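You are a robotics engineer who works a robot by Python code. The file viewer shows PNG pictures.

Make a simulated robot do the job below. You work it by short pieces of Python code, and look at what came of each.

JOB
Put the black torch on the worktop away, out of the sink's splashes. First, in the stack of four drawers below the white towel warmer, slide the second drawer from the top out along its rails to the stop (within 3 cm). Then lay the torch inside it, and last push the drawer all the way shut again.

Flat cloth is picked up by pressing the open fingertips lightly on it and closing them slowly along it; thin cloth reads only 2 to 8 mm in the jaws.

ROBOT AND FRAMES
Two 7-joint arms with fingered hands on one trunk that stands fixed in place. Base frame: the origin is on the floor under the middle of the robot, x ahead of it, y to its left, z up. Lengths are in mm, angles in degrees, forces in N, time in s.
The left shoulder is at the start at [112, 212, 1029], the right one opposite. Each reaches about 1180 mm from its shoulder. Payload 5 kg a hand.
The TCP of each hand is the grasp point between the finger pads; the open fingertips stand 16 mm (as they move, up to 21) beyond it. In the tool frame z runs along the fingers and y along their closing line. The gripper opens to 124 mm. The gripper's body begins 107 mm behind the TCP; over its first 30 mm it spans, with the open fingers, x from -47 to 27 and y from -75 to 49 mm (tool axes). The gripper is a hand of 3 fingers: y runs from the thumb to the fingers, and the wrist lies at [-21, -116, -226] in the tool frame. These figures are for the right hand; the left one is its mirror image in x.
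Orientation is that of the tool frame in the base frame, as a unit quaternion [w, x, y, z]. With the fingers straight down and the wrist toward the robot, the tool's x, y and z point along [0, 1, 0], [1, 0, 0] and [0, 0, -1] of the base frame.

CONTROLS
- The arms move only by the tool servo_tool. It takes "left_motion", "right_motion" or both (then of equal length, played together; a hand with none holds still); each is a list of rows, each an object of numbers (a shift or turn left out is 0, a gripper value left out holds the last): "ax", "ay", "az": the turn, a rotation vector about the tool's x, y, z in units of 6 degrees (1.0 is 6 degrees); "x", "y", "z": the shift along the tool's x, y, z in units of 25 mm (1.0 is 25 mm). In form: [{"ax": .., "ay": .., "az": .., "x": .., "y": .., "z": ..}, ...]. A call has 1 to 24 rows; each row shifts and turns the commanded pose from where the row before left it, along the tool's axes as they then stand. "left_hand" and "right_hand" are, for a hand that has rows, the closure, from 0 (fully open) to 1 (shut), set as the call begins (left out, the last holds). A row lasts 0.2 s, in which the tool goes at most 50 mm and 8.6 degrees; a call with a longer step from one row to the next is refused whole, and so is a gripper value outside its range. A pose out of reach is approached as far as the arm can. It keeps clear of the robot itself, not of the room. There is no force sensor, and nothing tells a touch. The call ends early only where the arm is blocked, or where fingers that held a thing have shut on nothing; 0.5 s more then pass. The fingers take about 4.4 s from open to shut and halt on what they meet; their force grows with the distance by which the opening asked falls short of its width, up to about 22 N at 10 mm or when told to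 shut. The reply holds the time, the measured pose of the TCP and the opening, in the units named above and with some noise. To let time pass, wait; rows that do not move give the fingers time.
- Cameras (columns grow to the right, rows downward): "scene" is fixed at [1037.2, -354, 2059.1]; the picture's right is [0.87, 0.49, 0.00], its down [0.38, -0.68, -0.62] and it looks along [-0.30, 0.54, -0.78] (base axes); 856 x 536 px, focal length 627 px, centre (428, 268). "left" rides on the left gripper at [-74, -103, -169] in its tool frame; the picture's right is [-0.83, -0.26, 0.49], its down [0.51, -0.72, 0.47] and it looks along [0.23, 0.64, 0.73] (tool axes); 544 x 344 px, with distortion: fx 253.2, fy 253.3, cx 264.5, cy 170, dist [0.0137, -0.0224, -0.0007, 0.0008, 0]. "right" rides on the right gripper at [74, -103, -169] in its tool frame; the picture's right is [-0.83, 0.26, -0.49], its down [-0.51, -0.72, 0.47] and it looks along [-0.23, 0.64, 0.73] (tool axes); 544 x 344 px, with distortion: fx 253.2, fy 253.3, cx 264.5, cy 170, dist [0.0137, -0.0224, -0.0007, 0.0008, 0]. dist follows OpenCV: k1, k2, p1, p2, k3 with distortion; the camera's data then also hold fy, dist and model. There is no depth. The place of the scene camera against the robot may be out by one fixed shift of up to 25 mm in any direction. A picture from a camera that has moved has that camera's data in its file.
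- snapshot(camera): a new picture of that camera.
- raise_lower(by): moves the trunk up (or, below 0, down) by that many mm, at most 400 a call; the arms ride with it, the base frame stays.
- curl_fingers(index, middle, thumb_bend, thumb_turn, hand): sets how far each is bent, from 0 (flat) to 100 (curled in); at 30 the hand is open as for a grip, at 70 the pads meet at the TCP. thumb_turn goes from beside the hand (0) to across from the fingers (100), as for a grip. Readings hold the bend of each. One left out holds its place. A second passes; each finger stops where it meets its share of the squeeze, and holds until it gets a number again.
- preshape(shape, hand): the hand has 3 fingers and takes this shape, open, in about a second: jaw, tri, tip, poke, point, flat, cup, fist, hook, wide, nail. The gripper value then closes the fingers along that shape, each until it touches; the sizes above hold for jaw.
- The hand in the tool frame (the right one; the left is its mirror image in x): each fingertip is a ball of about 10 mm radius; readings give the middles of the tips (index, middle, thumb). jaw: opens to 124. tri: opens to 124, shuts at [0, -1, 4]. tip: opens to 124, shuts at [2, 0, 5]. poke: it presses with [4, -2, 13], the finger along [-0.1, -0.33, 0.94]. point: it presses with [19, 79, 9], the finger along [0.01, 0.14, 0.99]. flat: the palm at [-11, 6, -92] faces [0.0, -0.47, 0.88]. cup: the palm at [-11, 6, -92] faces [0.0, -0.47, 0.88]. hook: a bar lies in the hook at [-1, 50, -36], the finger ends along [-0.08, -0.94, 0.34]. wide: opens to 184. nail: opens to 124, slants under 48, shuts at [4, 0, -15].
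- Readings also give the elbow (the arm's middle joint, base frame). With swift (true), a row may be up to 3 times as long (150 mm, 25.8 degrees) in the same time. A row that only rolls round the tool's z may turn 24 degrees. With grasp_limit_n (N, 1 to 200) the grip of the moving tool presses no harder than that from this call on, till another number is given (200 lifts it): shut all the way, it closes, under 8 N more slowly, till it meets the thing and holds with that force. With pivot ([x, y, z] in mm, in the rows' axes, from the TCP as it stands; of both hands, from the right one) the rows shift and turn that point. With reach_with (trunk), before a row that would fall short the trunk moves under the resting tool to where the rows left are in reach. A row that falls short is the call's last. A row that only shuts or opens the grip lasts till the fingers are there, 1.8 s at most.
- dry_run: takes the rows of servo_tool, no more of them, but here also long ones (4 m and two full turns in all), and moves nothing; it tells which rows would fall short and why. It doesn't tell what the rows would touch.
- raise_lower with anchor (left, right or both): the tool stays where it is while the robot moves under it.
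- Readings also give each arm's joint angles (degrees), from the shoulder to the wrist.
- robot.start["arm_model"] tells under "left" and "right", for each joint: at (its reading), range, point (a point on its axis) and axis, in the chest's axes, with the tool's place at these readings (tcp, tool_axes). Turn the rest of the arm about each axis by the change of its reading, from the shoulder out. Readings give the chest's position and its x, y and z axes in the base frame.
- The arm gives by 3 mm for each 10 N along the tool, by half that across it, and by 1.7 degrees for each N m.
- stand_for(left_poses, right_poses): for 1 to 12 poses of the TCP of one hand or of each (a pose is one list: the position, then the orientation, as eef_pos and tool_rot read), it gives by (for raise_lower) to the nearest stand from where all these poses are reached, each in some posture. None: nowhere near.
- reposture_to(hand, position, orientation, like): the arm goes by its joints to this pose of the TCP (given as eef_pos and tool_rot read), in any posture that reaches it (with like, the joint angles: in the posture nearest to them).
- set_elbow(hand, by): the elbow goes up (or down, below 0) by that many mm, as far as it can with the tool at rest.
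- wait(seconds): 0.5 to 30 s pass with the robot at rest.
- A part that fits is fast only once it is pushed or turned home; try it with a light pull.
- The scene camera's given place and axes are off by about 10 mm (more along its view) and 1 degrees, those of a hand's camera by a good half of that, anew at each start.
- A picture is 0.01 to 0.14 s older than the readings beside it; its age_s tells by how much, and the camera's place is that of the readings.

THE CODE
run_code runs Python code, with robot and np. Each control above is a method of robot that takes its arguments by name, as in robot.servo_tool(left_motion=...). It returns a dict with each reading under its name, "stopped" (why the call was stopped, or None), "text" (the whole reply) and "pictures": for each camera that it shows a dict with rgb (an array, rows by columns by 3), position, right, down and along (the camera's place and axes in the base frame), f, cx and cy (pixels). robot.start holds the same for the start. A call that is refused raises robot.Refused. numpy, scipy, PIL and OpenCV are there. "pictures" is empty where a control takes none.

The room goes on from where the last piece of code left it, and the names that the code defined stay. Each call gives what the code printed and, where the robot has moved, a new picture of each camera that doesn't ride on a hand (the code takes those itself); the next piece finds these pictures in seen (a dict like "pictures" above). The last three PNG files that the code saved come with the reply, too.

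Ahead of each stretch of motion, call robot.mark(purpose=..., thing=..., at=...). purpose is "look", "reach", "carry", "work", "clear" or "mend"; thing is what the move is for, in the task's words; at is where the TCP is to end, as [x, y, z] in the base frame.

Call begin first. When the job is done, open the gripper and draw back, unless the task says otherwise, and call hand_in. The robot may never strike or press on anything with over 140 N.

Request:
begin()

```text
The code runs in /workdir/runs/start0.
time_s: 0.0
left_eef_pos: [406.4, 536.4, 1144.0]
left_tool_rot: [-0.001, 0.707, 0.707, 0.001]
left_finger_gap: 123.6
left_shape: jaw
left_bend: [30.0, 30.0, 30.0, 97.0]
left_fingertips: [[-8.9, 71.1, 3.9], [16.5, 71.0, 5.2], [0.2, -72.2, 1.8]]
left_joint angles: [1.0, 81.0, 99.1, 121.1, 100.8, -111.6, 23.9]
left_elbow: [79.6, 688.7, 999.8]
right_eef_pos: [743.3, 41.9, 1180.9]
right_tool_rot: [0.0, 0.707, 0.707, 0.001]
right_finger_gap: 123.7
right_shape: jaw
right_bend: [30.0, 30.0, 30.0, 97.0]
right_fingertips: [[9.2, 71.0, 3.4], [-16.3, 71.9, 5.1], [0.1, -72.0, 2.1]]
right_joint angles: [149.9, 22.4, -69.5, 94.3, -104.2, 104.8, -112.7]
right_elbow: [532.1, -361.2, 1203.3]
trunk travel left (down, up): [-219.0, 345.0]
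chest position: [95.6, 0.3, 1041.7]
chest axes: [[0.7772, 0.0003, -0.6292], [-0.0004, 1.0, 0.0], [0.6292, 0.0002, 0.7772]]
at 0 s; pictures: scene
```

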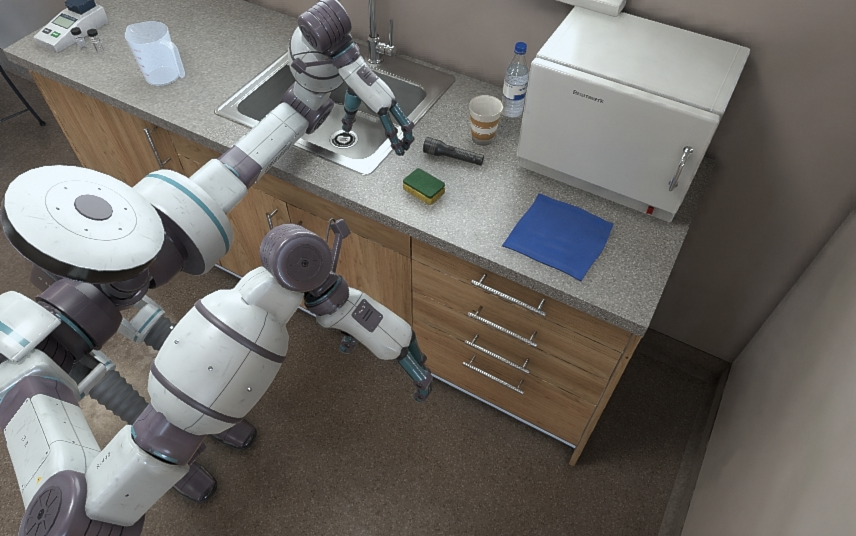

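```python
from PIL import Image
import pprint
print({k:v for k,v in robot.start.items() if k not in('pictures','text')})
P={}
for c in ['scene','left','right']:
    r=robot.snapshot(camera=c)
    p=r['pictures'][c]; P[c]=p
    print(c,{k:v for k,v in p.items() if k!='rgb'})
    im=Image.fromarray(p['rgb']); im.resize((im.width*2,im.height*2),Image.LANCZOS).save(c+'0.png')
```

```text
{'stopped': None, 'time_s': 0.0, 'left_eef_pos': [406.4, 536.4, 1144.0], 'left_tool_rot': [-0.001, 0.707, 0.707, 0.001], 'left_finger_gap': 123.6, 'left_shape': 'jaw', 'left_bend': [30.0, 30.0, 30.0, 97.0], 'left_fingertips': [[-8.9, 71.1, 3.9], [16.5, 71.0, 5.2], [0.2, -72.2, 1.8]], 'left_joint angles': [1.0, 81.0, 99.1, 121.1, 100.8, -111.6, 23.9], 'left_elbow': [79.6, 688.7, 999.8], 'right_eef_pos': [743.3, 41.9, 1180.9], 'right_tool_rot': [0.0, 0.707, 0.707, 0.001], 'right_finger_gap': 123.7, 'right_shape': 'jaw', 'right_bend': [30.0, 30.0, 30.0, 97.0], 'right_fingertips': [[9.2, 71.0, 3.4], [-16.3, 71.9, 5.1], [0.1, -72.0, 2.1]], 'right_joint angles': [149.9, 22.4, -69.5, 94.3, -104.2, 104.8, -112.7], 'right_elbow': [532.1, -361.2, 1203.3], 'trunk travel left (down, up)': [-219.0, 345.0], 'chest position': [95.6, 0.3, 1041.7], 'chest axes': [[0.7772, 0.0003, -0.6292], [-0.0004, 1.0, 0.0], [0.6292, 0.0002, 0.7772]], 'arm_model': {'left': {'at': [0.97, 81.02, 99.1, 121.09, 100.77, -111.58, 23.94], 'range': [[-66.0, 170.0], [-23.0, 147.0], [-147.0, 147.0], [2.0, 144.0], [-164.0, 164.0], [-115.0, 115.0], [-172.0, 172.0]], 'point': [[20.0, 127.9, 0.0], [20.0, 211.7, 0.0], [20.4, 353.5, -22.4], [15.0, 689.8, -39.7], [-9.5, 669.6, 102.6], [-54.8, 556.1, 376.8], [-1.5, 556.1, 363.5]], 'axis': [[0.0, -1.0, 0.0], [0.9999, 0.0, 0.0169], [-0.0026, -0.9877, 0.156], [0.9846, 0.0247, 0.173], [0.151,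 0.3781, -0.9134], [-0.0977, -0.9137, -0.3944], [-0.9703, -0.0008, 0.242]], 'slides': [False, False, False, False, False, False, False], 'tcp': [177.1, 534.9, 274.4], 'tool_axes': [[-0.0006, 1.0, 0.0007], [0.7772, 0.0, 0.6292], [0.6292, 0.0009, -0.7772]]}, 'right': {'at': [149.88, 22.38, -69.51, 94.27, -104.22, 104.8, -112.67], 'range': [[-66.0, 170.0], [-23.0, 147.0], [-147.0, 147.0], [2.0, 144.0], [-164.0, 164.0], [-115.0, 115.0], [-172.0, 172.0]], 'point': [[20.0, -128.0, 0.0], [20.0, -211.7, 0.0], [86.6, -266.4, 114.8], [237.5, -362.7, 400.0], [231.5, -248.0, 489.8], [184.0, 19.9, 616.8], [237.4, 20.0, 603.5]], 'axis': [[0.0, -1.0, 0.0], [0.865, 0.0, -0.5018], [0.464, -0.3807, 0.7999], [-0.8771, -0.3237, 0.3548], [-0.158, 0.8922, 0.4232], [-0.2242, 0.3849, -0.8953], [0.9701, 0.0007, -0.2426]], 'slides': [False, False, False, False, False, False, False], 'tcp': [415.9, 41.4, 514.3], 'tool_axes': [[-0.0008, 1.0, -0.0003], [0.7776, 0.0008, 0.6288], [0.6288, 0.0002, -0.7776]]}}}
scene {'position': array([1037.2, -354. , 2059.1]), 'right': array([0.8728, 0.4881, 0.    ]), 'down': array([ 0.3822, -0.6835, -0.6219]), 'along': array([-0.3035,  0.5428, -0.7831]), 'f': 627.3, 'cx': 428.0, 'cy': 268.0, 'age_s': 0.02}
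left {'position': array([ 302.7,  461.8, 1312.2]), 'right': array([-0.2614, -0.83  , -0.4927]), 'down': array([-0.7225,  0.5068, -0.4703]), 'along': array([ 0.6401,  0.233 , -0.7321]), 'f': 253.2, 'cx': 264.5, 'cy': 170.0, 'fy': 253.3, 'dist': array([ 0.0137, -0.0224, -0.0007,  0.0008,  0.    ]), 'model': 'radial', 'age_s': 0.034}
right {'position': array([ 639.6,  116.7, 1348.9]), 'right': array([ 0.264 , -0.8298,  0.4916]), 'down': array([-0.7207, -0.5085, -0.4713]), 'along': array([ 0.641 , -0.2299, -0.7323]), 'f': 253.2, 'cx': 264.5, 'cy': 170.0, 'fy': 253.3, 'dist': array([ 0.0137, -0.0224, -0.0007,  0.0008,  0.    ]), 'model': 'radial', 'age_s': 0.027}
at 0 s; pictures: scene0.png, left0.png, right0.png
```

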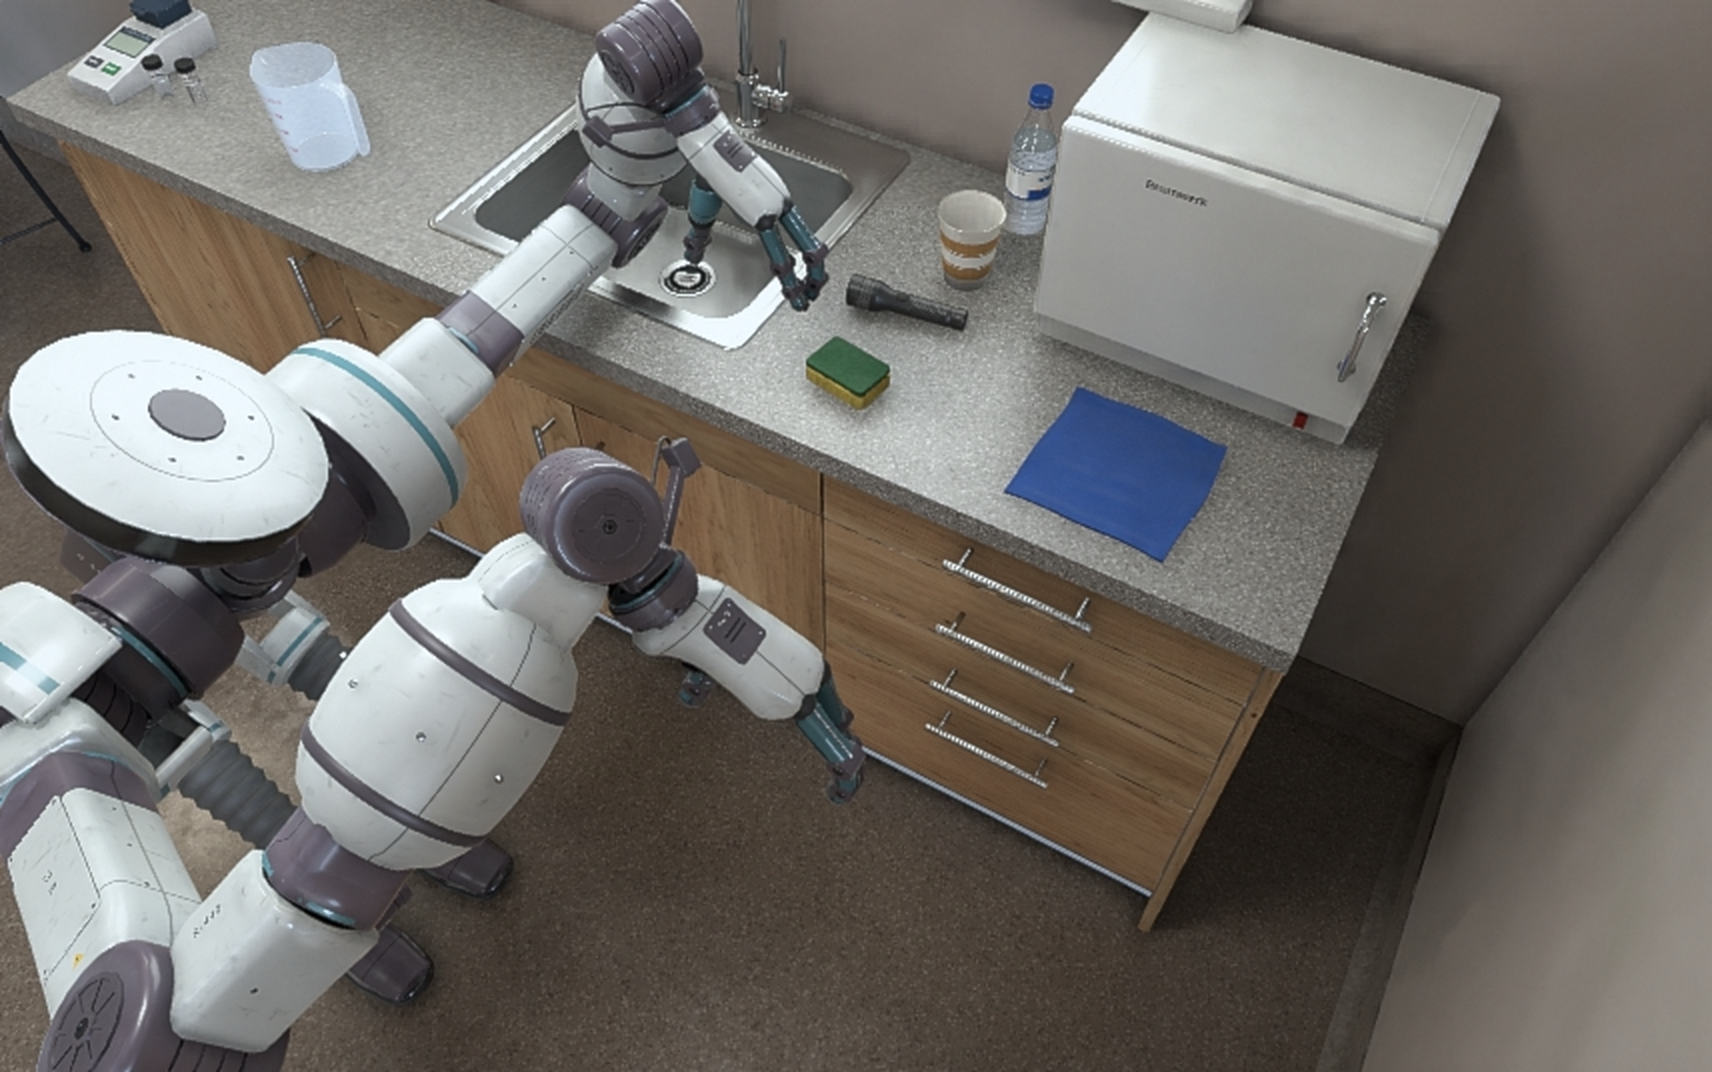

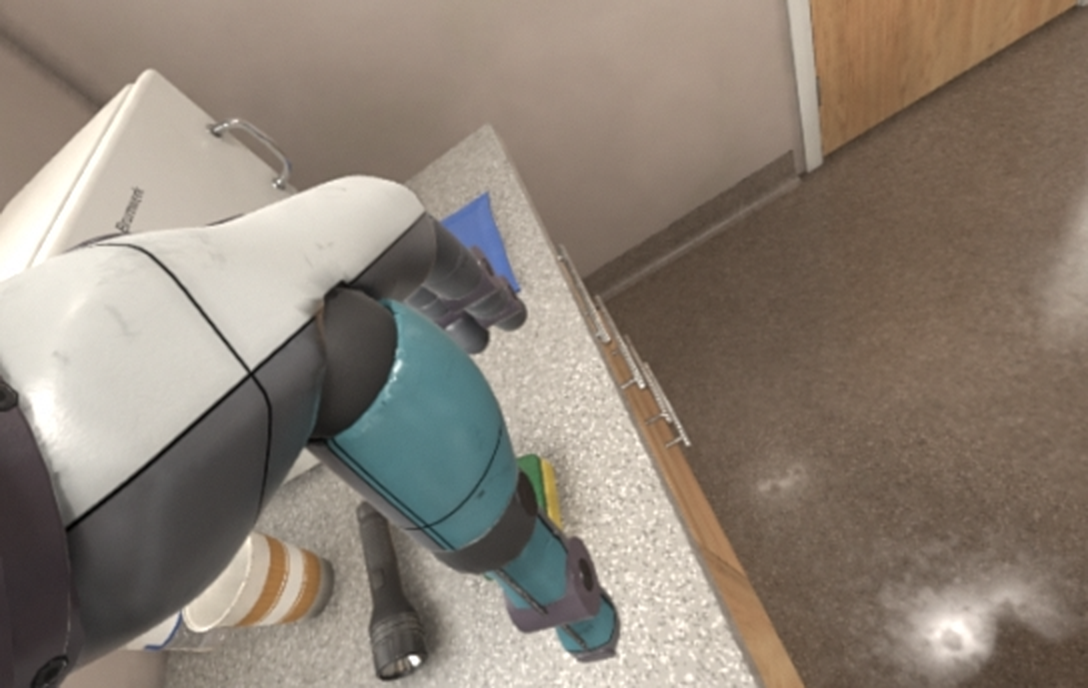

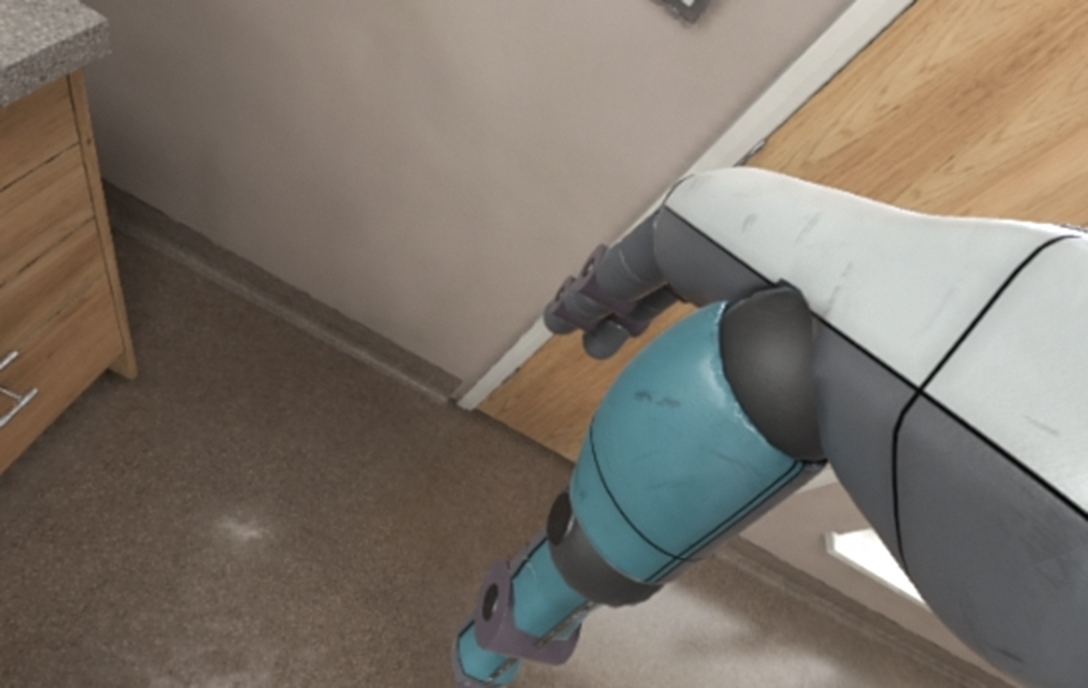

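```python
import cv2
from PIL import ImageDraw
from scipy.spatial.transform import Rotation as Rot
def crop(p,x0,y0,x1,y1,s,name,step=10,pts=None):
    im=Image.fromarray(p['rgb']).crop((x0,y0,x1,y1)).resize(((x1-x0)*s,(y1-y0)*s),Image.BICUBIC)
    d=ImageDraw.Draw(im)
    for x in range((x0//step+1)*step,x1,step):
        X=(x-x0+.5)*s; d.line([(X,0),(X,8)],fill='red'); d.text((X-8,9),str(x),fill='red')
    for y in range((y0//step+1)*step,y1,step):
        Y=(y-y0+.5)*s; d.line([(0,Y),(8,Y)],fill='red'); d.text((10,Y-5),str(y),fill='red')
    for x in range((x0//step+1)*step,x1,step):
      for y in range((y0//step+1)*step,y1,step):
        X=(x-x0+.5)*s;Y=(y-y0+.5)*s; d.ellipse([X-1,Y-1,X+1,Y+1],fill='red')
    if pts is not None:
      for u,v in pts:
        X=(u-x0+.5)*s;Y=(v-y0+.5)*s; d.ellipse([X-3,Y-3,X+3,Y+3],outline='lime')
    im.save(name)
def ray(p,u,v):
    if 'dist' in p:
        K=np.array([[p['f'],0,p['cx']],[0,p['fy'],p['cy']],[0,0,1]])
        a,b=cv2.undistortPoints(np.array([[[u,v]]],float),K,np.array(p['dist']))[0,0]
    else: a,b=(u-p['cx'])/p['f'],(v-p['cy'])/p['f']
    d=p['along']+a*p['right']+b*p['down']; return np.array(p['position']),d/np.linalg.norm(d)
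def proj(p,X):
    d=np.array(X,float)-p['position']; a,b=d@p['right']/(d@p['along']),d@p['down']/(d@p['along'])
    if 'dist' in p:
        k1,k2,p1,p2,k3=p['dist']; r2=a*a+b*b; k=1+k1*r2+k2*r2*r2
        a,b=a*k+2*p1*a*b+p2*(r2+2*a*a),b*k+p1*(r2+2*b*b)+2*p2*a*b
    return np.array([p['cx']+p['f']*a,p['cy']+p.get('fy',p['f'])*b])
def hit(p,u,v,ax,val):
    o,d=ray(p,u,v); return o+d*(val-o[ax])/d[ax]
def tri(*obs):
    A=np.zeros((3,3));b=np.zeros(3);rs=[]
    for p,u,v in obs:
        o,d=ray(p,u,v);M=np.eye(3)-np.outer(d,d);A+=M;b+=M@o;rs.append((o,M))
    X=np.linalg.solve(A,b); return X.round(1),[round(float(np.linalg.norm(M@(X-o))),1) for o,M in rs]
crop(P['scene'],440,255,570,405,7,'a.png')
crop(P['left'],255,105,365,245,7,'b.png')
crop(P['right'],0,0,120,260,4,'c.png')
```

```text
at 0 s; pictures: a.png, b.png, c.png
```

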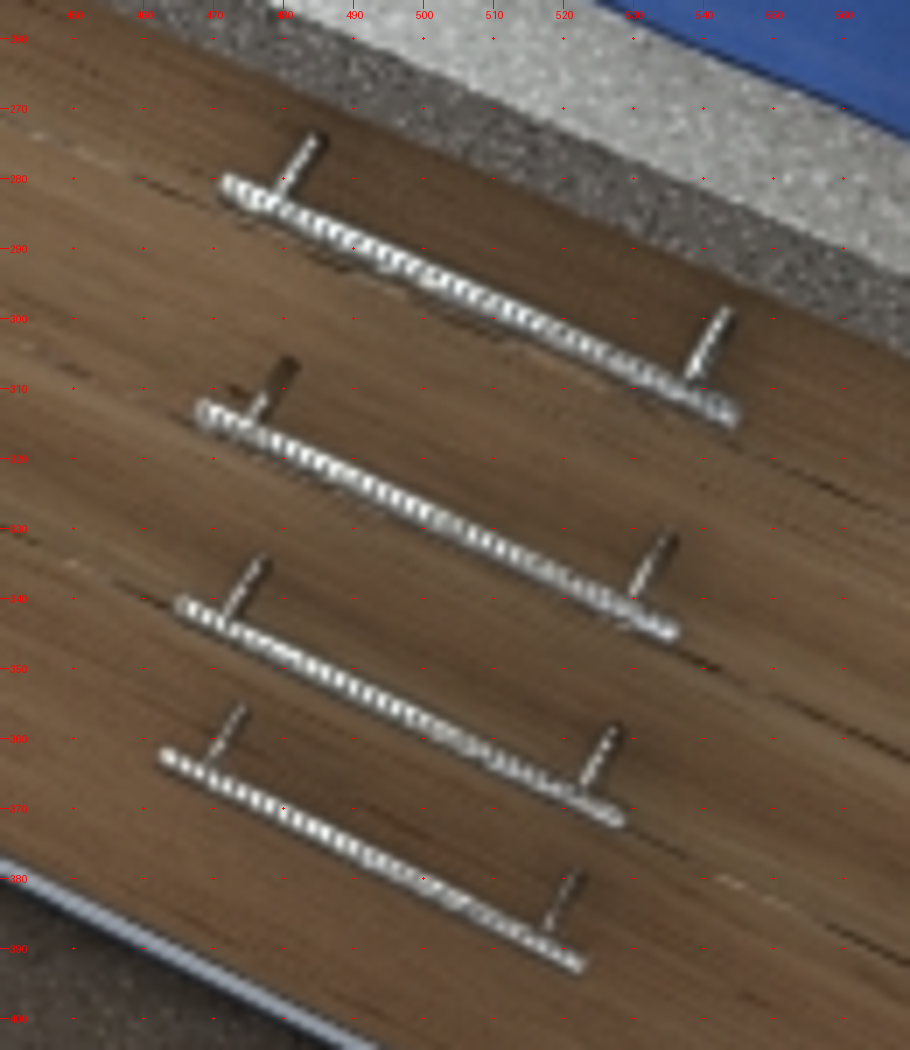

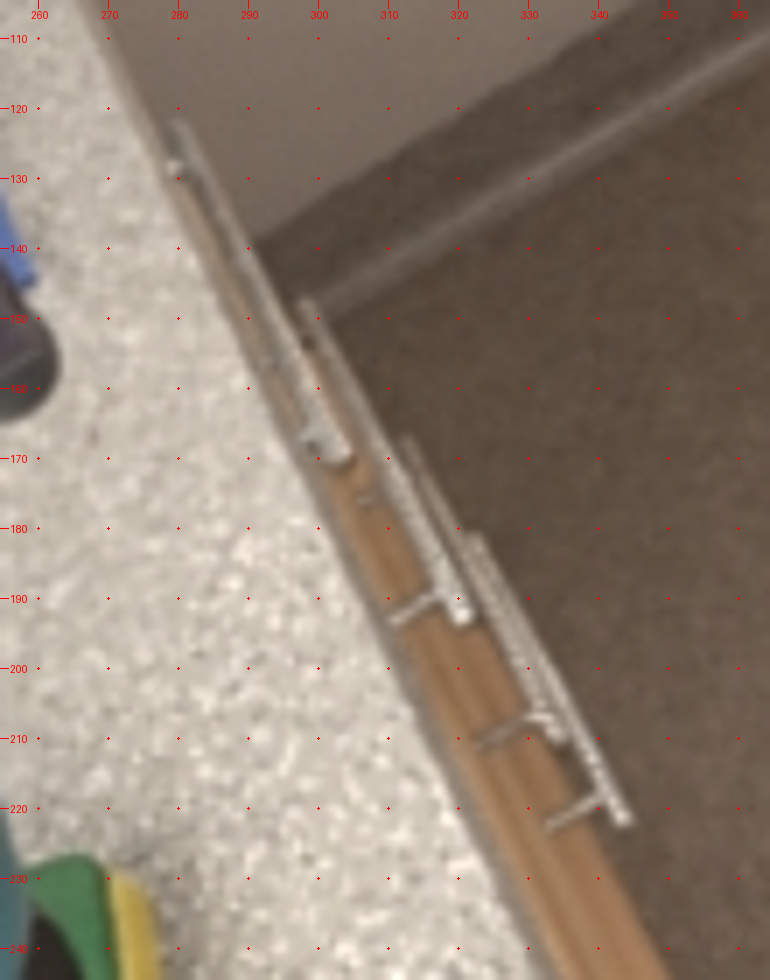

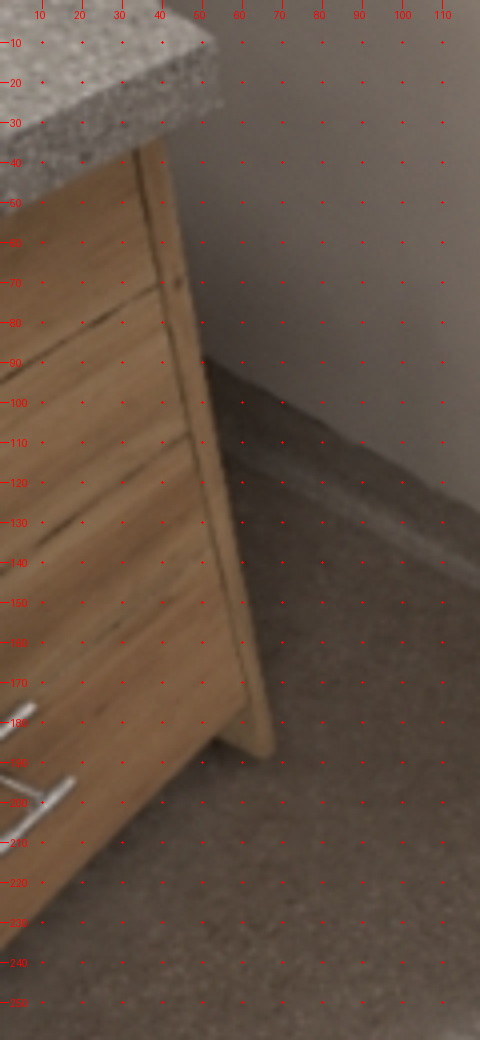

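```python
S,L,R_=P['scene'],P['left'],P['right']
hs=[((471.5,280.5),(545,314),(303,170),(280,122)),((468,313),(536.5,345),(321,193),(298,147.5)),((464.8,340.5),(528.5,371.8),(334.5,210.5),(312.5,167)),((462.5,362),(522.8,392.7),(344,222),(322.5,181))]
for a,b,c,d in hs:
    print(tri((S,*a),(L,*c)),tri((S,*b),(L,*d)))
print('h3 end',tri((S,528.5,371.8),(R_,8,175.7)),tri((L,312.5,167),(R_,8,175.7)))
print('h4 end',tri((S,522.8,392.7),(R_,17.7,194.3)),tri((L,322.5,181),(R_,17.7,194.3)))
print('top corner',tri((S,645,329),(R_,53,9)),tri((L,245,61),(R_,53,9)),tri((S,645,329),(L,245,61)))
print('foot',tri((S,574,465.5),(R_,68,188)),hit(S,574,465.5,2,0),hit(R_,68,188,2,0))
print('post base',tri((S,481,306),(L,310.5,193.5)),tri((S,477,334),(L,323,211.5)),tri((S,474,355.5),(L,333,222.5)))
crop(S,390,85,530,215,7,'a.png')
crop(L,80,215,300,344,5,'b.png')
```

```text
(array([670.1, 526.4, 817.1]), [1.2, 1.2]) (array([867.8, 525.4, 811.7]), [0.7, 0.7])
(array([670.7, 526.2, 677.2]), [3.7, 3.7]) (array([867.8, 525.8, 672.2]), [2.8, 2.8])
(array([669.7, 526.8, 539.3]), [5.6, 5.6]) (array([866.5, 524. , 535.8]), [4.7, 4.7])
(array([669.9, 526. , 420.8]), [6.9, 6.9]) (array([866.8, 523.9, 415.5]), [6.6, 6.6])
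h3 end (array([866. , 508.6, 550.7]), [1.8, 1.8]) (array([877.6, 526.1, 519.5]), [4.6, 4.6])
h4 end (array([865.4, 508.1, 431.7]), [0.6, 0.6]) (array([877.5, 526.6, 398.3]), [5.7, 5.7])
top corner (array([1085. ,  519.6,  920.4]), [2.1, 2.1]) (array([1091. ,  526.9,  913.8]), [1.5, 1.5]) (array([1086. ,  524.5,  913.4]), [1.9, 1.9])
foot (array([1077.2,  550.1,   45.5]), [3.3, 3.3]) [1079.20847968  574.07392382    0.        ] [1090.8353354   561.83485004    0.        ]
post base (array([689. , 557.8, 677.9]), [1.3, 1.3]) (array([688.5, 563.4, 535.8]), [3.7, 3.7]) (array([688.7, 562.8, 418.8]), [5.7, 5.7])
at 0 s; pictures: a.png, b.png
```

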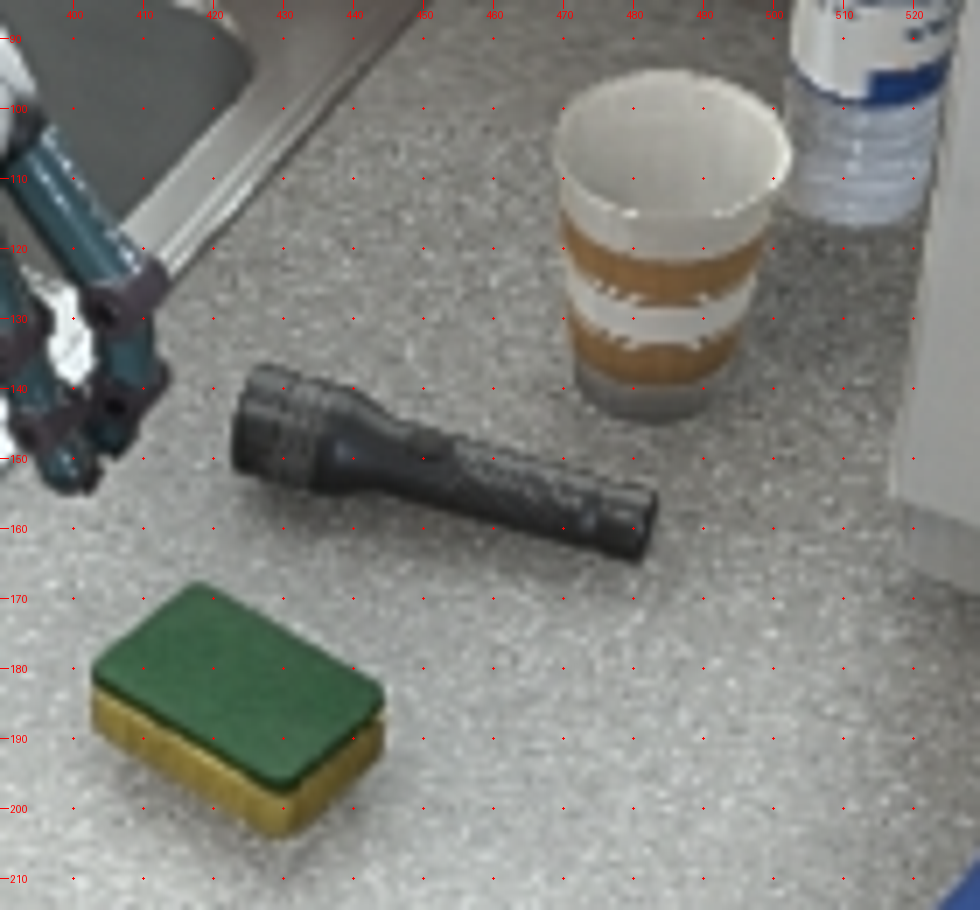

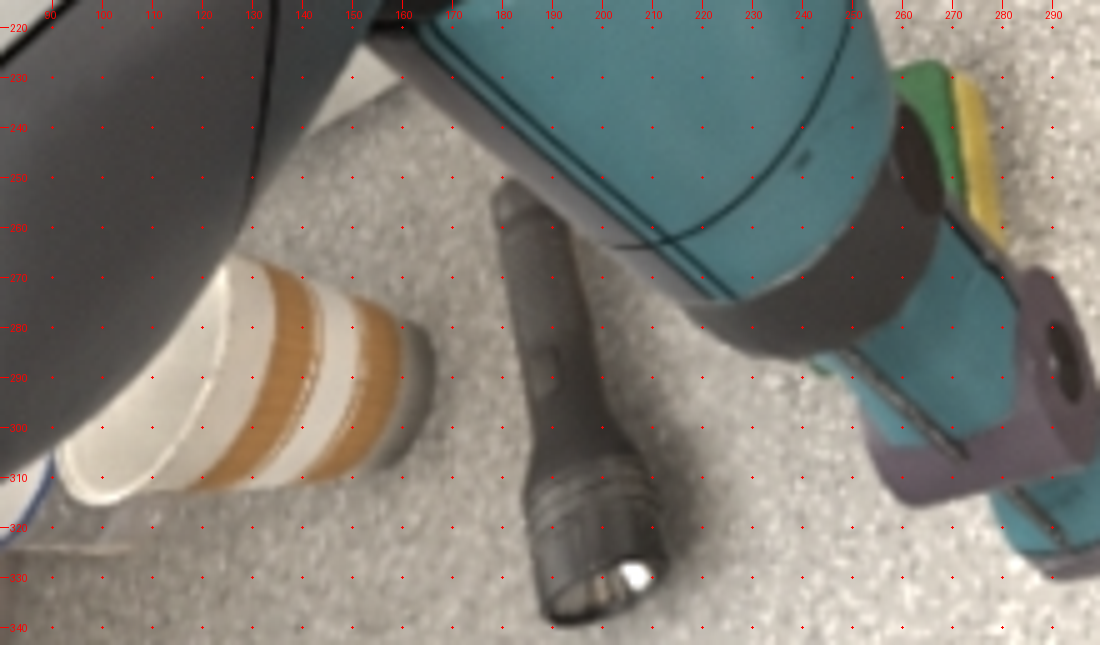

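```python
print('head',tri((S,424.5,144),(L,200.5,332.5)))
print('tail',tri((S,482.3,159.5),(L,186,254.5)))
print('cup top',tri((S,485.5,105),(L,108,287)))
for n,uv in dict(cupb=(481.5,137),sp1=(403,188),sp2=(429.5,204.5),sp3=(444.5,191)).items(): print(n,hit(S,*uv,2,912).round())
for n,uv in dict(sp1=(402.5,181),sp2=(430,197.5),sp3=(444.5,184.5),sp4=(418,167.5)).items(): print(n,hit(S,*uv,2,942).round())
def Rq(q): return Rot.from_quat([q[1],q[2],q[3],q[0]]).as_matrix()
def qR(M):
    q=Rot.from_matrix(M).as_quat(); return [float(q[3]),float(q[0]),float(q[1]),float(q[2])]
def tips(r,h): return [np.array(r[h+'_eef_pos'])+Rq(r[h+'_tool_rot'])@np.array(t) for t in r[h+'_fingertips']]
r0=robot.start
pts=[proj(S,t) for h in('left','right') for t in tips(r0,h)]; print(pts)
crop(S,320,100,450,420,4,'a.png',step=20,pts=pts)
crop(L,200,120,330,344,4,'b.png',step=20,pts=[proj(L,t) for t in tips(r0,'left')])
crop(R_,200,120,330,344,4,'c.png',step=20,pts=[proj(R_,t) for t in tips(r0,'right')])
for uv in [(411,237),(411,259),(412,294),(412,320),(632,335),(619,352),(607,382),(595,406),(575,446),(435,375)]:
    print(uv,hit(S,*uv,1,561).round())
print('warmer',[hit(S,*uv,2,912).round() for uv in [(521,168),(670,222)]])
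```

```text
head (array([398.3, 765.6, 958.9]), [4.0, 4.0])
tail (array([550.3, 805.1, 937.6]), [5.9, 5.9])
cup top (array([ 508. ,  898.7, 1033.2]), [6.6, 6.6])
cupb [495. 923. 912.]
sp1 [406. 641. 912.]
sp2 [495. 623. 912.]
sp3 [506. 684. 912.]
sp1 [409. 636. 942.]
sp2 [499. 619. 942.]
sp3 [509. 677. 942.]
sp4 [418. 699. 942.]
[array([401.29443135, 155.70920432]), array([407.16516561, 149.36197678]), array([348.69033976, 131.79486466]), array([430.04557163, 387.39794163]), array([422.49508187, 401.22942529]), array([350.12159259, 352.63802257])]
(411, 237) [475. 561. 837.]
(411, 259) [473. 561. 746.]
(412, 294) [472. 561. 585.]
(412, 320) [469. 561. 447.]
(632, 335) [1068.  561.  822.]
(619, 352) [1058.  561.  738.]
(607, 382) [1062.  561.  589.]
(595, 406) [1060.  561.  448.]
(575, 446) [1056.  561.  164.]
(435, 375) [553. 561. 174.]
warmer [array([643., 860., 912.]), array([1045.,  861.,  912.])]
at 0 s; pictures: a.png, b.png, c.png
```

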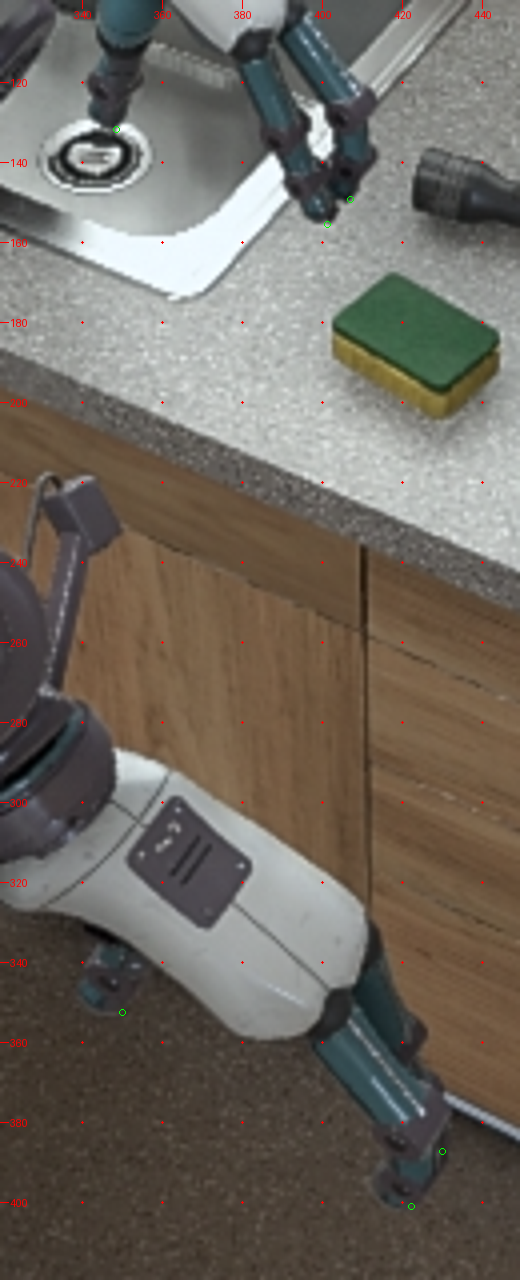

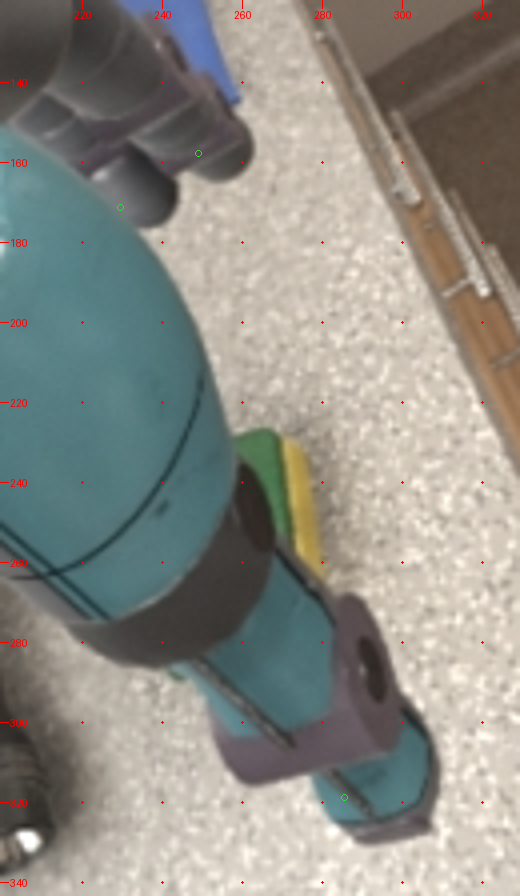

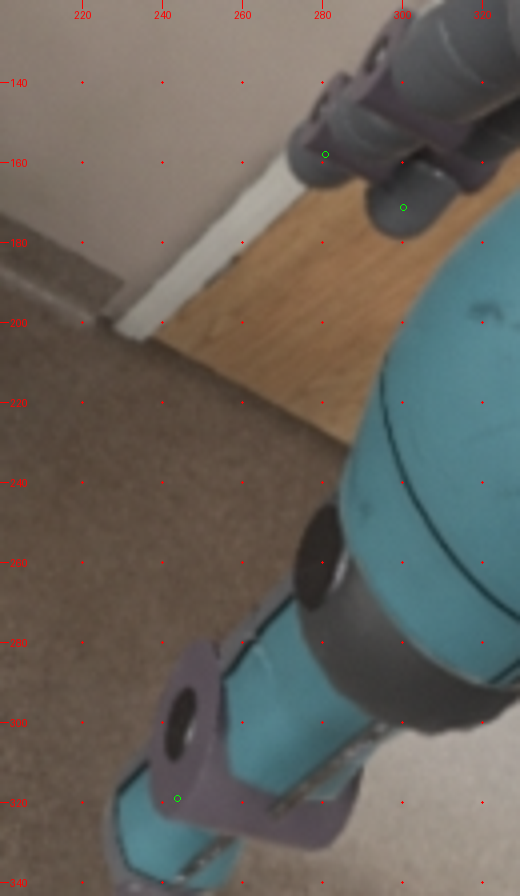

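```python
from scipy.optimize import least_squares
def corr(p,c):
    B=np.c_[p['right'],p['down'],p['along']]
    B2=B@Rot.from_rotvec(np.radians(c[3:6])).as_matrix()
    q=dict(p); q['position']=p['position']+B@c[:3]; q['right'],q['down'],q['along']=B2.T; return q
# observations: (camname, pic, pointname or xyz, uv, sigma)
OBS=[]
for i,(a,b,c,d) in enumerate(hs):
    OBS+=[('scene',S,f'h{i}a',a,.6),('scene',S,f'h{i}b',b,.6),('left',L,f'h{i}a',c,.7),('left',L,f'h{i}b',d,.8)]
OBS+=[('right',R_,'h2b',(8,175.7),.7),('right',R_,'h3b',(17.7,194.3),.7)]
OBS+=[('scene',S,'corner',(645,329),1.5),('right',R_,'corner',(53,9),1.5),('left',L,'corner',(245,61),1.5),('scene',S,'foot',(574,465.5),1.2),('right',R_,'foot',(68,188),1.2)]
for i,(a,b) in enumerate([((484.8,273.7),(543.7,298.7)),((481,305.8),(535.3,330.8)),((477.2,334),(527.7,358)),((474.2,355.5),(522,379))]):
    OBS+=[('scene',S,f'p{i}a',a,.8),('scene',S,f'p{i}b',b,.8)]
OBS+=[('left',L,'p2a',(323,211.5),1),('left',L,'p3a',(333,222.5),1)]
OBS+=[('scene',S,'head',(424.5,144),1),('left',L,'head',(200.5,332.5),1),('scene',S,'tail',(482.3,159.5),1),('left',L,'tail',(186,255),2)]
tl,tr=tips(r0,'left'),tips(r0,'right')
for X,uv in zip(tl+tr,[(399.3,151),(405,145.3),(346.3,127.5),(425.5,383),(418,396),(345,347.5)]): OBS.append(('scene',S,X,uv,1.2))
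OBS+=[('left',L,tl[0],(253.7,155.7),1.5),('left',L,tl[1],(234.5,167),1.5),('right',R_,tr[0],(280.3,157.3),1.5),('right',R_,tr[1],(300.3,169.7),1.5)]
FREE={'corner':[1087,524,914],'head':[398,766,940],'tail':[550,805,930]}
def unpack(v):
    C={'scene':v[:6],'left':v[6:12],'right':v[12:18]}
    xc,yb,yaw,hl,pl,so=v[18:24]; zs=v[24:28]
    ex=np.array([np.cos(np.radians(yaw)),np.sin(np.radians(yaw)),0]);ey=np.array([-ex[1],ex[0],0])
    pt={'foot':np.array([v[28],v[29],0])}
    for i in range(4):
        c=np.array([xc,yb,zs[i]])
        pt[f'h{i}a']=c-ex*hl;pt[f'h{i}b']=c+ex*hl;pt[f'p{i}a']=c-ex*pl+ey*so;pt[f'p{i}b']=c+ex*pl+ey*so
        pt[f'j{i}a']=c-ex*pl;pt[f'j{i}b']=c+ex*pl
    for k,n in enumerate(FREE): pt[n]=v[30+3*k:33+3*k]
    return C,pt
def BA(show=True):
    def res(v):
        C,pt=unpack(v);e=[]
        for cn,p,X,uv,s in OBS:
            e+=list((proj(corr(p,C[cn]),pt[X] if isinstance(X,str) else X)-uv)/s)
        e+=list(v[:6]/[12,12,18,.8,.8,.8])+list(v[6:12]/[4,4,6,.5,.5,.5])+list(v[12:18]/[4,4,6,.5,.5,.5])
        return np.array(e)
    v0=np.r_[np.zeros(18),769,526,0,99,80,35,815,675,537,418,1085,560,np.concatenate(list(FREE.values()))]
    s=least_squares(res,v0); sd=np.sqrt(np.diag(np.linalg.inv(s.jac.T@s.jac)))
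    C,pt=unpack(s.x)
    if show:
        print('rms',np.sqrt(np.mean(s.fun**2)),'max',np.abs(s.fun).max());print({k:c.round(2) for k,c in C.items()})
        print('xc,yb,yaw,hl,pl,so,z',s.x[18:30].round(1),sd[18:30].round(1));print({n:pt[n].round(1) for n in FREE},sd[30:].round(1))
    return C,pt,s
np.set_printoptions(suppress=True,linewidth=150)
C,pt,sol=BA()
AM=r0['arm_model']
def fk(h,q,r):
    m=AM[h];Rm=np.eye(3);t=np.zeros(3);ps=[]
    for i in range(7):
        p=np.array(m['point'][i]);a=np.array(m['axis'][i]);a=a/np.linalg.norm(a)
        ps.append(Rm@p+t)
        Ri=Rot.from_rotvec(a*np.radians(q[i]-m['at'][i])).as_matrix()
        t=t+Rm@(p-Ri@p);Rm=Rm@Ri
    Cc=np.array(r['chest axes']).T;c=np.array(r['chest position'])
    return c+Cc@(Rm@m['tcp']+t),Cc@Rm@np.array(m['tool_axes']).T,[c+Cc@p for p in ps]
def ik(h,p,M,r,q0,w=.02):
    lo,hi=np.array(AM[h]['range']).T
    def f(q):
        a,B,_=fk(h,q,r); return np.r_[a-p,Rot.from_matrix(B@M.T).as_rotvec()*300,w*(q-q0)]
    s=least_squares(f,np.clip(q0,lo+1,hi-1),bounds=(lo,hi)); return s.x,np.linalg.norm(s.fun[:6])
def frame(z,y):
    z=np.array(z,float);z/=np.linalg.norm(z);y=np.array(y,float);y-=z*(y@z);y/=np.linalg.norm(y);return np.c_[np.cross(y,z),y,z]
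def row(p0,M0,p1,M1):
    d=M0.T@(np.array(p1,float)-p0)/25;a=np.degrees(Rot.from_matrix(M0.T@M1).as_rotvec())/6
    return dict(x=float(d[0]),y=float(d[1]),z=float(d[2]),ax=float(a[0]),ay=float(a[1]),az=float(a[2]))
def rows(ps): return [row(*a,*b) for a,b in zip(ps[:-1],ps[1:])]
def pose(r,h): return np.array(r[h+'_eef_pos']),Rq(r[h+'_tool_rot'])
for nm,M in dict(over=frame([0,1,-.1],[0,0,1]),under=frame([0,1,0],[0,0,-1])).items():
    ps=[pose(r0,'right'),(np.array([765,430,675.]),M),(np.array([765,535,675.]),M),(np.array([765,300,675.]),M),(np.array([765,80,675.]),M)]
    print(nm,robot.dry_run(right_motion=rows(ps))['text'])
```

```text
rms 0.4282385209554753 max 1.436629360126327
{'scene': array([-0.27,  2.36, -1.19, -0.26,  0.34, -0.6 ]), 'left': array([-5.18,  2.84, -8.62, -0.09,  0.35, -0.29]), 'right': array([ 1.23,  1.13,  1.83,  0.04, -0.21,  0.45])}
xc,yb,yaw,hl,pl,so,z [ 778.3  530.2   -0.4  100.    80.2   38.3  802.1  658.3  515.6  392.6 1099.   573.7] [2.  2.5 0.3 0.7 0.8 1.1 3.5 4.6 5.9 7.2 4.8 6.1]
{'corner': array([1096.5,  529. ,  911.9]), 'head': array([396.6, 785.5, 935.2]), 'tail': array([553.4, 821.2, 921.1])} [3.9 4.2 5.  2.6 5.5 6.  3.  6.  6.2]
over right hand would fall short: row 2, 3 (row 2: joint 2 at its end (1 is at the shoulder); short by 62.0 mm and 0.0 degrees; another posture of the arm reaches the last pose; with reach_with the robot looks for a place from which the rows are in reach)
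right fingertips at the last pose, as now bent (base frame): [[755.0, 90.0, 744.0], [780.0, 91.0, 745.0], [764.0, 74.0, 602.0]]
under every row is in reach
right fingertips at the last pose, as now bent (base frame): [[773.0, 83.0, 603.0], [748.0, 84.0, 602.0], [764.0, 81.0, 746.0]]
at 0 s; pictures: scene
```

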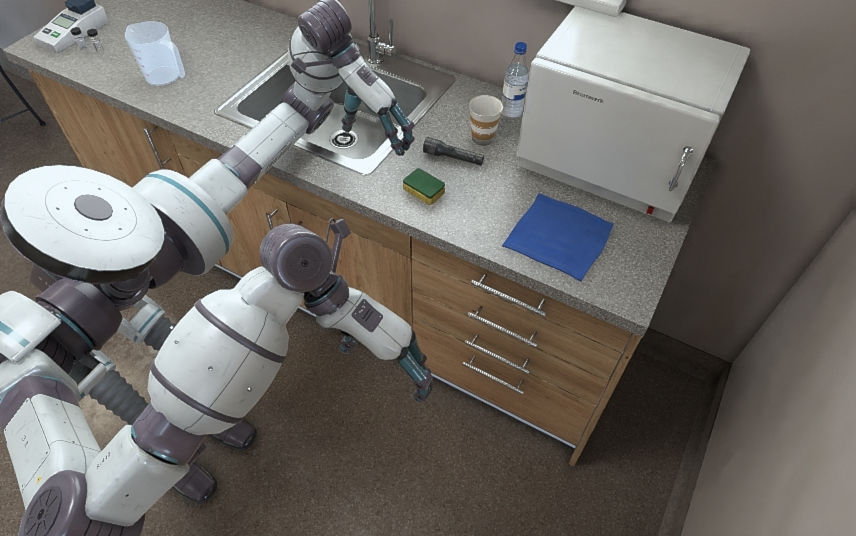

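```python
from scipy.spatial.transform import Slerp
def track(h,ps,r,n=8):
    q=np.array(r[h+'_joint angles'],float)
    for a,b in zip(ps[:-1],ps[1:]):
        sl=Slerp([0,1],Rot.from_matrix([a[1],b[1]]));w=0
        for t in np.linspace(0,1,n+1)[1:]:
            q,e=ik(h,a[0]+t*(b[0]-a[0]),sl(t).as_matrix(),r,q);w=max(w,e)
        J=fk(h,q,r)[2]
        print('  ',b[0].round(),q.round(),round(w,1),'elbow',J[3].round(),'wrist',J[5].round())
for nm,M in dict(over=frame([0,1,-.15],[0,0,1]),under=frame([0,1,0],[0,0,-1]),under2=frame([0,1,.1],[0,0,-1])).items():
  for x in (750,778):
    ps=[pose(r0,'right')]+[(np.array([x,y,658.]),M) for y in(430,545,300,60)]
    print(nm,x,robot.dry_run(right_motion=rows(ps))['text'].split('\n')[0]); track('right',ps,r0)
    print(robot.stand_for(right_poses=[list(map(float,p))+qR(M) for p,M in ps[1:]])['text'].split('\n')[0])
for nm,Mg in dict(a=frame([0,0,-1],[-.22,.975,0])).items():
  for Mp in (frame([0,0,-1],[1,0,0]),frame([0,0,-1],[.7,.7,0]),frame([0,0,-1],[0,1,0])):
    ps=[pose(r0,'left'),(np.array([470,802,1020.]),Mg),(np.array([470,802,925.]),Mg),(np.array([470,802,1020.]),Mg),(np.array([620,380,1000.]),Mp),(np.array([680,380,610.]),Mp)]
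    print(nm,robot.dry_run(left_motion=rows(ps))['text'].split('\n')[0]); track('left',ps,r0)
```

```text
over 750 right hand would fall short: row 2 (row 2: joint 2 at its end (1 is at the shoulder); short by 49.0 mm and 0.0 degrees; another posture of the arm reaches the last pose; with reach_with the robot looks for a place from which the rows are in reach)
   [750. 430. 658.] [  92.   -9.  -82.   37. -164.  -63. -137.] 0.0 elbow [ 486. -101.  751.] wrist [771. 190. 577.]
   [750. 545. 658.] [  95.  -23.  -90.   21. -154.  -63. -140.] 27.0 elbow [463.   9. 789.] wrist [747. 288. 595.]
   [750. 300. 658.] [  94.    8.  -89.   56. -154.  -62. -141.] 12.3 elbow [ 505. -245.  757.] wrist [771.  60. 577.]
   [750.  60. 658.] [  95.   31.  -90.   69. -155.  -71. -137.] 0.0 elbow [ 466. -424.  786.] wrist [ 771. -180.  577.]
by: -200.0
over 778 right hand would fall short: row 2, 3 (row 2: joint 2 at its end (1 is at the shoulder); short by 96.0 mm and 0.0 degrees; another posture of the arm reaches the last pose; with reach_with the robot looks for a place from which the rows are in reach)
   [778. 430. 658.] [  94.  -15.  -82.   23. -164.  -70. -134.] 0.0 elbow [485. -52. 774.] wrist [799. 190. 577.]
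   [778. 545. 658.] [  96.  -23.  -90.   19. -154.  -62. -139.] 41.5 elbow [468.   9. 796.] wrist [761. 280. 604.]
   [778. 300. 658.] [  95.    5.  -89.   49. -155.  -65. -138.] 27.2 elbow [ 511. -220.  764.] wrist [799.  60. 577.]
   [778.  60. 658.] [  96.   28.  -90.   62. -156.  -73. -134.] 0.0 elbow [ 479. -402.  787.] wrist [ 799. -180.  577.]
by: -200.0
under 750 every row is in reach
   [750. 430. 658.] [  91.   -1.  -66.   72. -105.   52.  -37.] 0.0 elbow [ 495. -171.  744.] wrist [729. 204. 774.]
   [750. 545. 658.] [  94.  -15.  -66.   54. -105.   48.  -41.] 0.0 elbow [488. -53. 779.] wrist [729. 319. 774.]
   [750. 300. 658.] [  88.   13.  -63.   85. -101.   55.  -39.] 0.0 elbow [ 477. -288.  729.] wrist [729.  74. 774.]
   [750.  60. 658.] [ 82.  35. -54.  96. -87.  60. -53.] 0.0 elbow [ 403. -464.  744.] wrist [ 729. -166.  774.]
by: -200.0
under 778 every row is in reach
   [778. 430. 658.] [  92.   -3.  -64.   66. -102.   52.  -42.] 0.0 elbow [ 501. -157.  755.] wrist [757. 204. 774.]
   [778. 545. 658.] [  95.  -18.  -64.   46. -101.   49.  -47.] 0.0 elbow [491. -35. 796.] wrist [757. 319. 774.]
   [778. 300. 658.] [ 89.  11. -62.  80. -99.  55. -43.] 0.0 elbow [ 486. -274.  736.] wrist [757.  74. 774.]
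   [778.  60. 658.] [ 83.  33. -53.  91. -86.  62. -55.] 0.0 elbow [ 417. -448.  745.] wrist [ 757. -166.  774.]
by: -200.0
under2 750 every row is in reach
   [750. 430. 658.] [  88.   -1.  -64.   71. -101.   48.  -43.] 0.0 elbow [ 482. -173.  727.] wrist [729. 194. 751.]
   [750. 545. 658.] [  91.  -15.  -64.   53. -101.   45.  -48.] 0.0 elbow [478. -56. 762.] wrist [729. 309. 751.]
   [750. 300. 658.] [ 85.  13. -61.  84. -97.  51. -45.] 0.0 elbow [ 462. -288.  711.] wrist [729.  64. 751.]
   [750.  60. 658.] [ 78.  34. -51.  94. -82.  58. -58.] 0.0 elbow [ 389. -459.  726.] wrist [ 729. -176.  751.]
by: -200.0
under2 778 every row is in reach
   [778. 430. 658.] [ 89.  -3. -62.  66. -98.  49. -48.] 0.0 elbow [ 489. -158.  738.] wrist [757. 194. 751.]
   [778. 545. 658.] [ 93. -17. -62.  46. -97.  46. -54.] 0.0 elbow [482. -38. 780.] wrist [757. 309. 751.]
   [778. 300. 658.] [ 86.  11. -59.  79. -95.  52. -49.] 0.0 elbow [ 472. -274.  719.] wrist [757.  64. 751.]
   [778.  60. 658.] [ 80.  32. -50.  90. -82.  60. -61.] 0.0 elbow [ 404. -442.  727.] wrist [ 757. -176.  751.]
by: -200.0
a left hand would fall short: row 1, 3, 4 (row 1: joint 1, 6 at its end (1 is at the shoulder); short by 24.0 mm and 9.0 degrees; another posture of the arm reaches the last pose; with reach_with the robot looks for a place from which the rows are in reach)
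   [ 470.  802. 1020.] [ -66.   78.  128.  104.   59. -115.   90.] 16.9 elbow [  51.  686. 1068.] wrist [ 460.  688. 1238.]
   [470. 802. 925.] [ -66.   77.  117.  107.   59. -109.   98.] 11.8 elbow [  40.  685. 1065.] wrist [ 475.  684. 1151.]
   [ 470.  802. 1020.] [ -66.   78.  128.  104.   59. -115.   90.] 16.9 elbow [  51.  686. 1068.] wrist [ 460.  688. 1238.]
   [ 620.  380. 1000.] [-63. 100. 131. 127.  80. -89.  43.] 1.8 elbow [ 219.  679. 1031.] wrist [ 504.  401. 1225.]
   [680. 380. 610.] [-66. 103.  81. 119.  40. -49.  63.] 0.0 elbow [246. 670. 987.] wrist [564. 401. 835.]
a left hand would fall short: row 1, 3, 4 (row 1: joint 1, 6 at its end (1 is at the shoulder); short by 24.0 mm and 9.0 degrees; another posture of the arm reaches the last pose; with reach_with the robot looks for a place from which the rows are in reach)
   [ 470.  802. 1020.] [ -66.   78.  128.  104.   59. -115.   90.] 16.9 elbow [  51.  686. 1068.] wrist [ 460.  688. 1238.]
   [470. 802. 925.] [ -66.   77.  117.  107.   59. -109.   98.] 11.8 elbow [  40.  685. 1065.] wrist [ 475.  684. 1151.]
   [ 470.  802. 1020.] [ -66.   78.  128.  104.   59. -115.   90.] 16.9 elbow [  51.  686. 1068.] wrist [ 460.  688. 1238.]
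   [ 620.  380. 1000.] [  5. 111.  55. 128.  78. -98.  95.] 18.0 elbow [ 237.  649. 1182.] wrist [ 523.  313. 1226.]
   [680. 380. 610.] [-33. 121.  41. 120.  42. -72. 122.] 0.0 elbow [ 371.  612. 1085.] wrist [583. 313. 836.]
a left hand would fall short: row 1, 3, 4, 5 (row 1: joint 1, 6 at its end (1 is at the shoulder); short by 24.0 mm and 9.0 degrees; another posture of the arm reaches the last pose; with reach_with the robot looks for a place from which the rows are in reach)
   [ 470.  802. 1020.] [ -66.   78.  128.  104.   59. -115.   90.] 16.9 elbow [  51.  686. 1068.] wrist [ 460.  688. 1238.]
   [470. 802. 925.] [ -66.   77.  117.  107.   59. -109.   98.] 11.8 elbow [  40.  685. 1065.] wrist [ 475.  684. 1151.]
   [ 470.  802. 1020.] [ -66.   78.  128.  104.   59. -115.   90.] 16.9 elbow [  51.  686. 1068.] wrist [ 460.  688. 1238.]
   [ 620.  380. 1000.] [   8.  127.   43.  119.   96. -108.  138.] 87.5 elbow [ 291.  578. 1282.] wrist [ 599.  264. 1225.]
   [680. 380. 610.] [-30. 136.  36. 111.  73. -81. 157.] 0.0 elbow [ 458.  528. 1129.] wrist [659. 264. 835.]
at 0 s; pictures: scene
```

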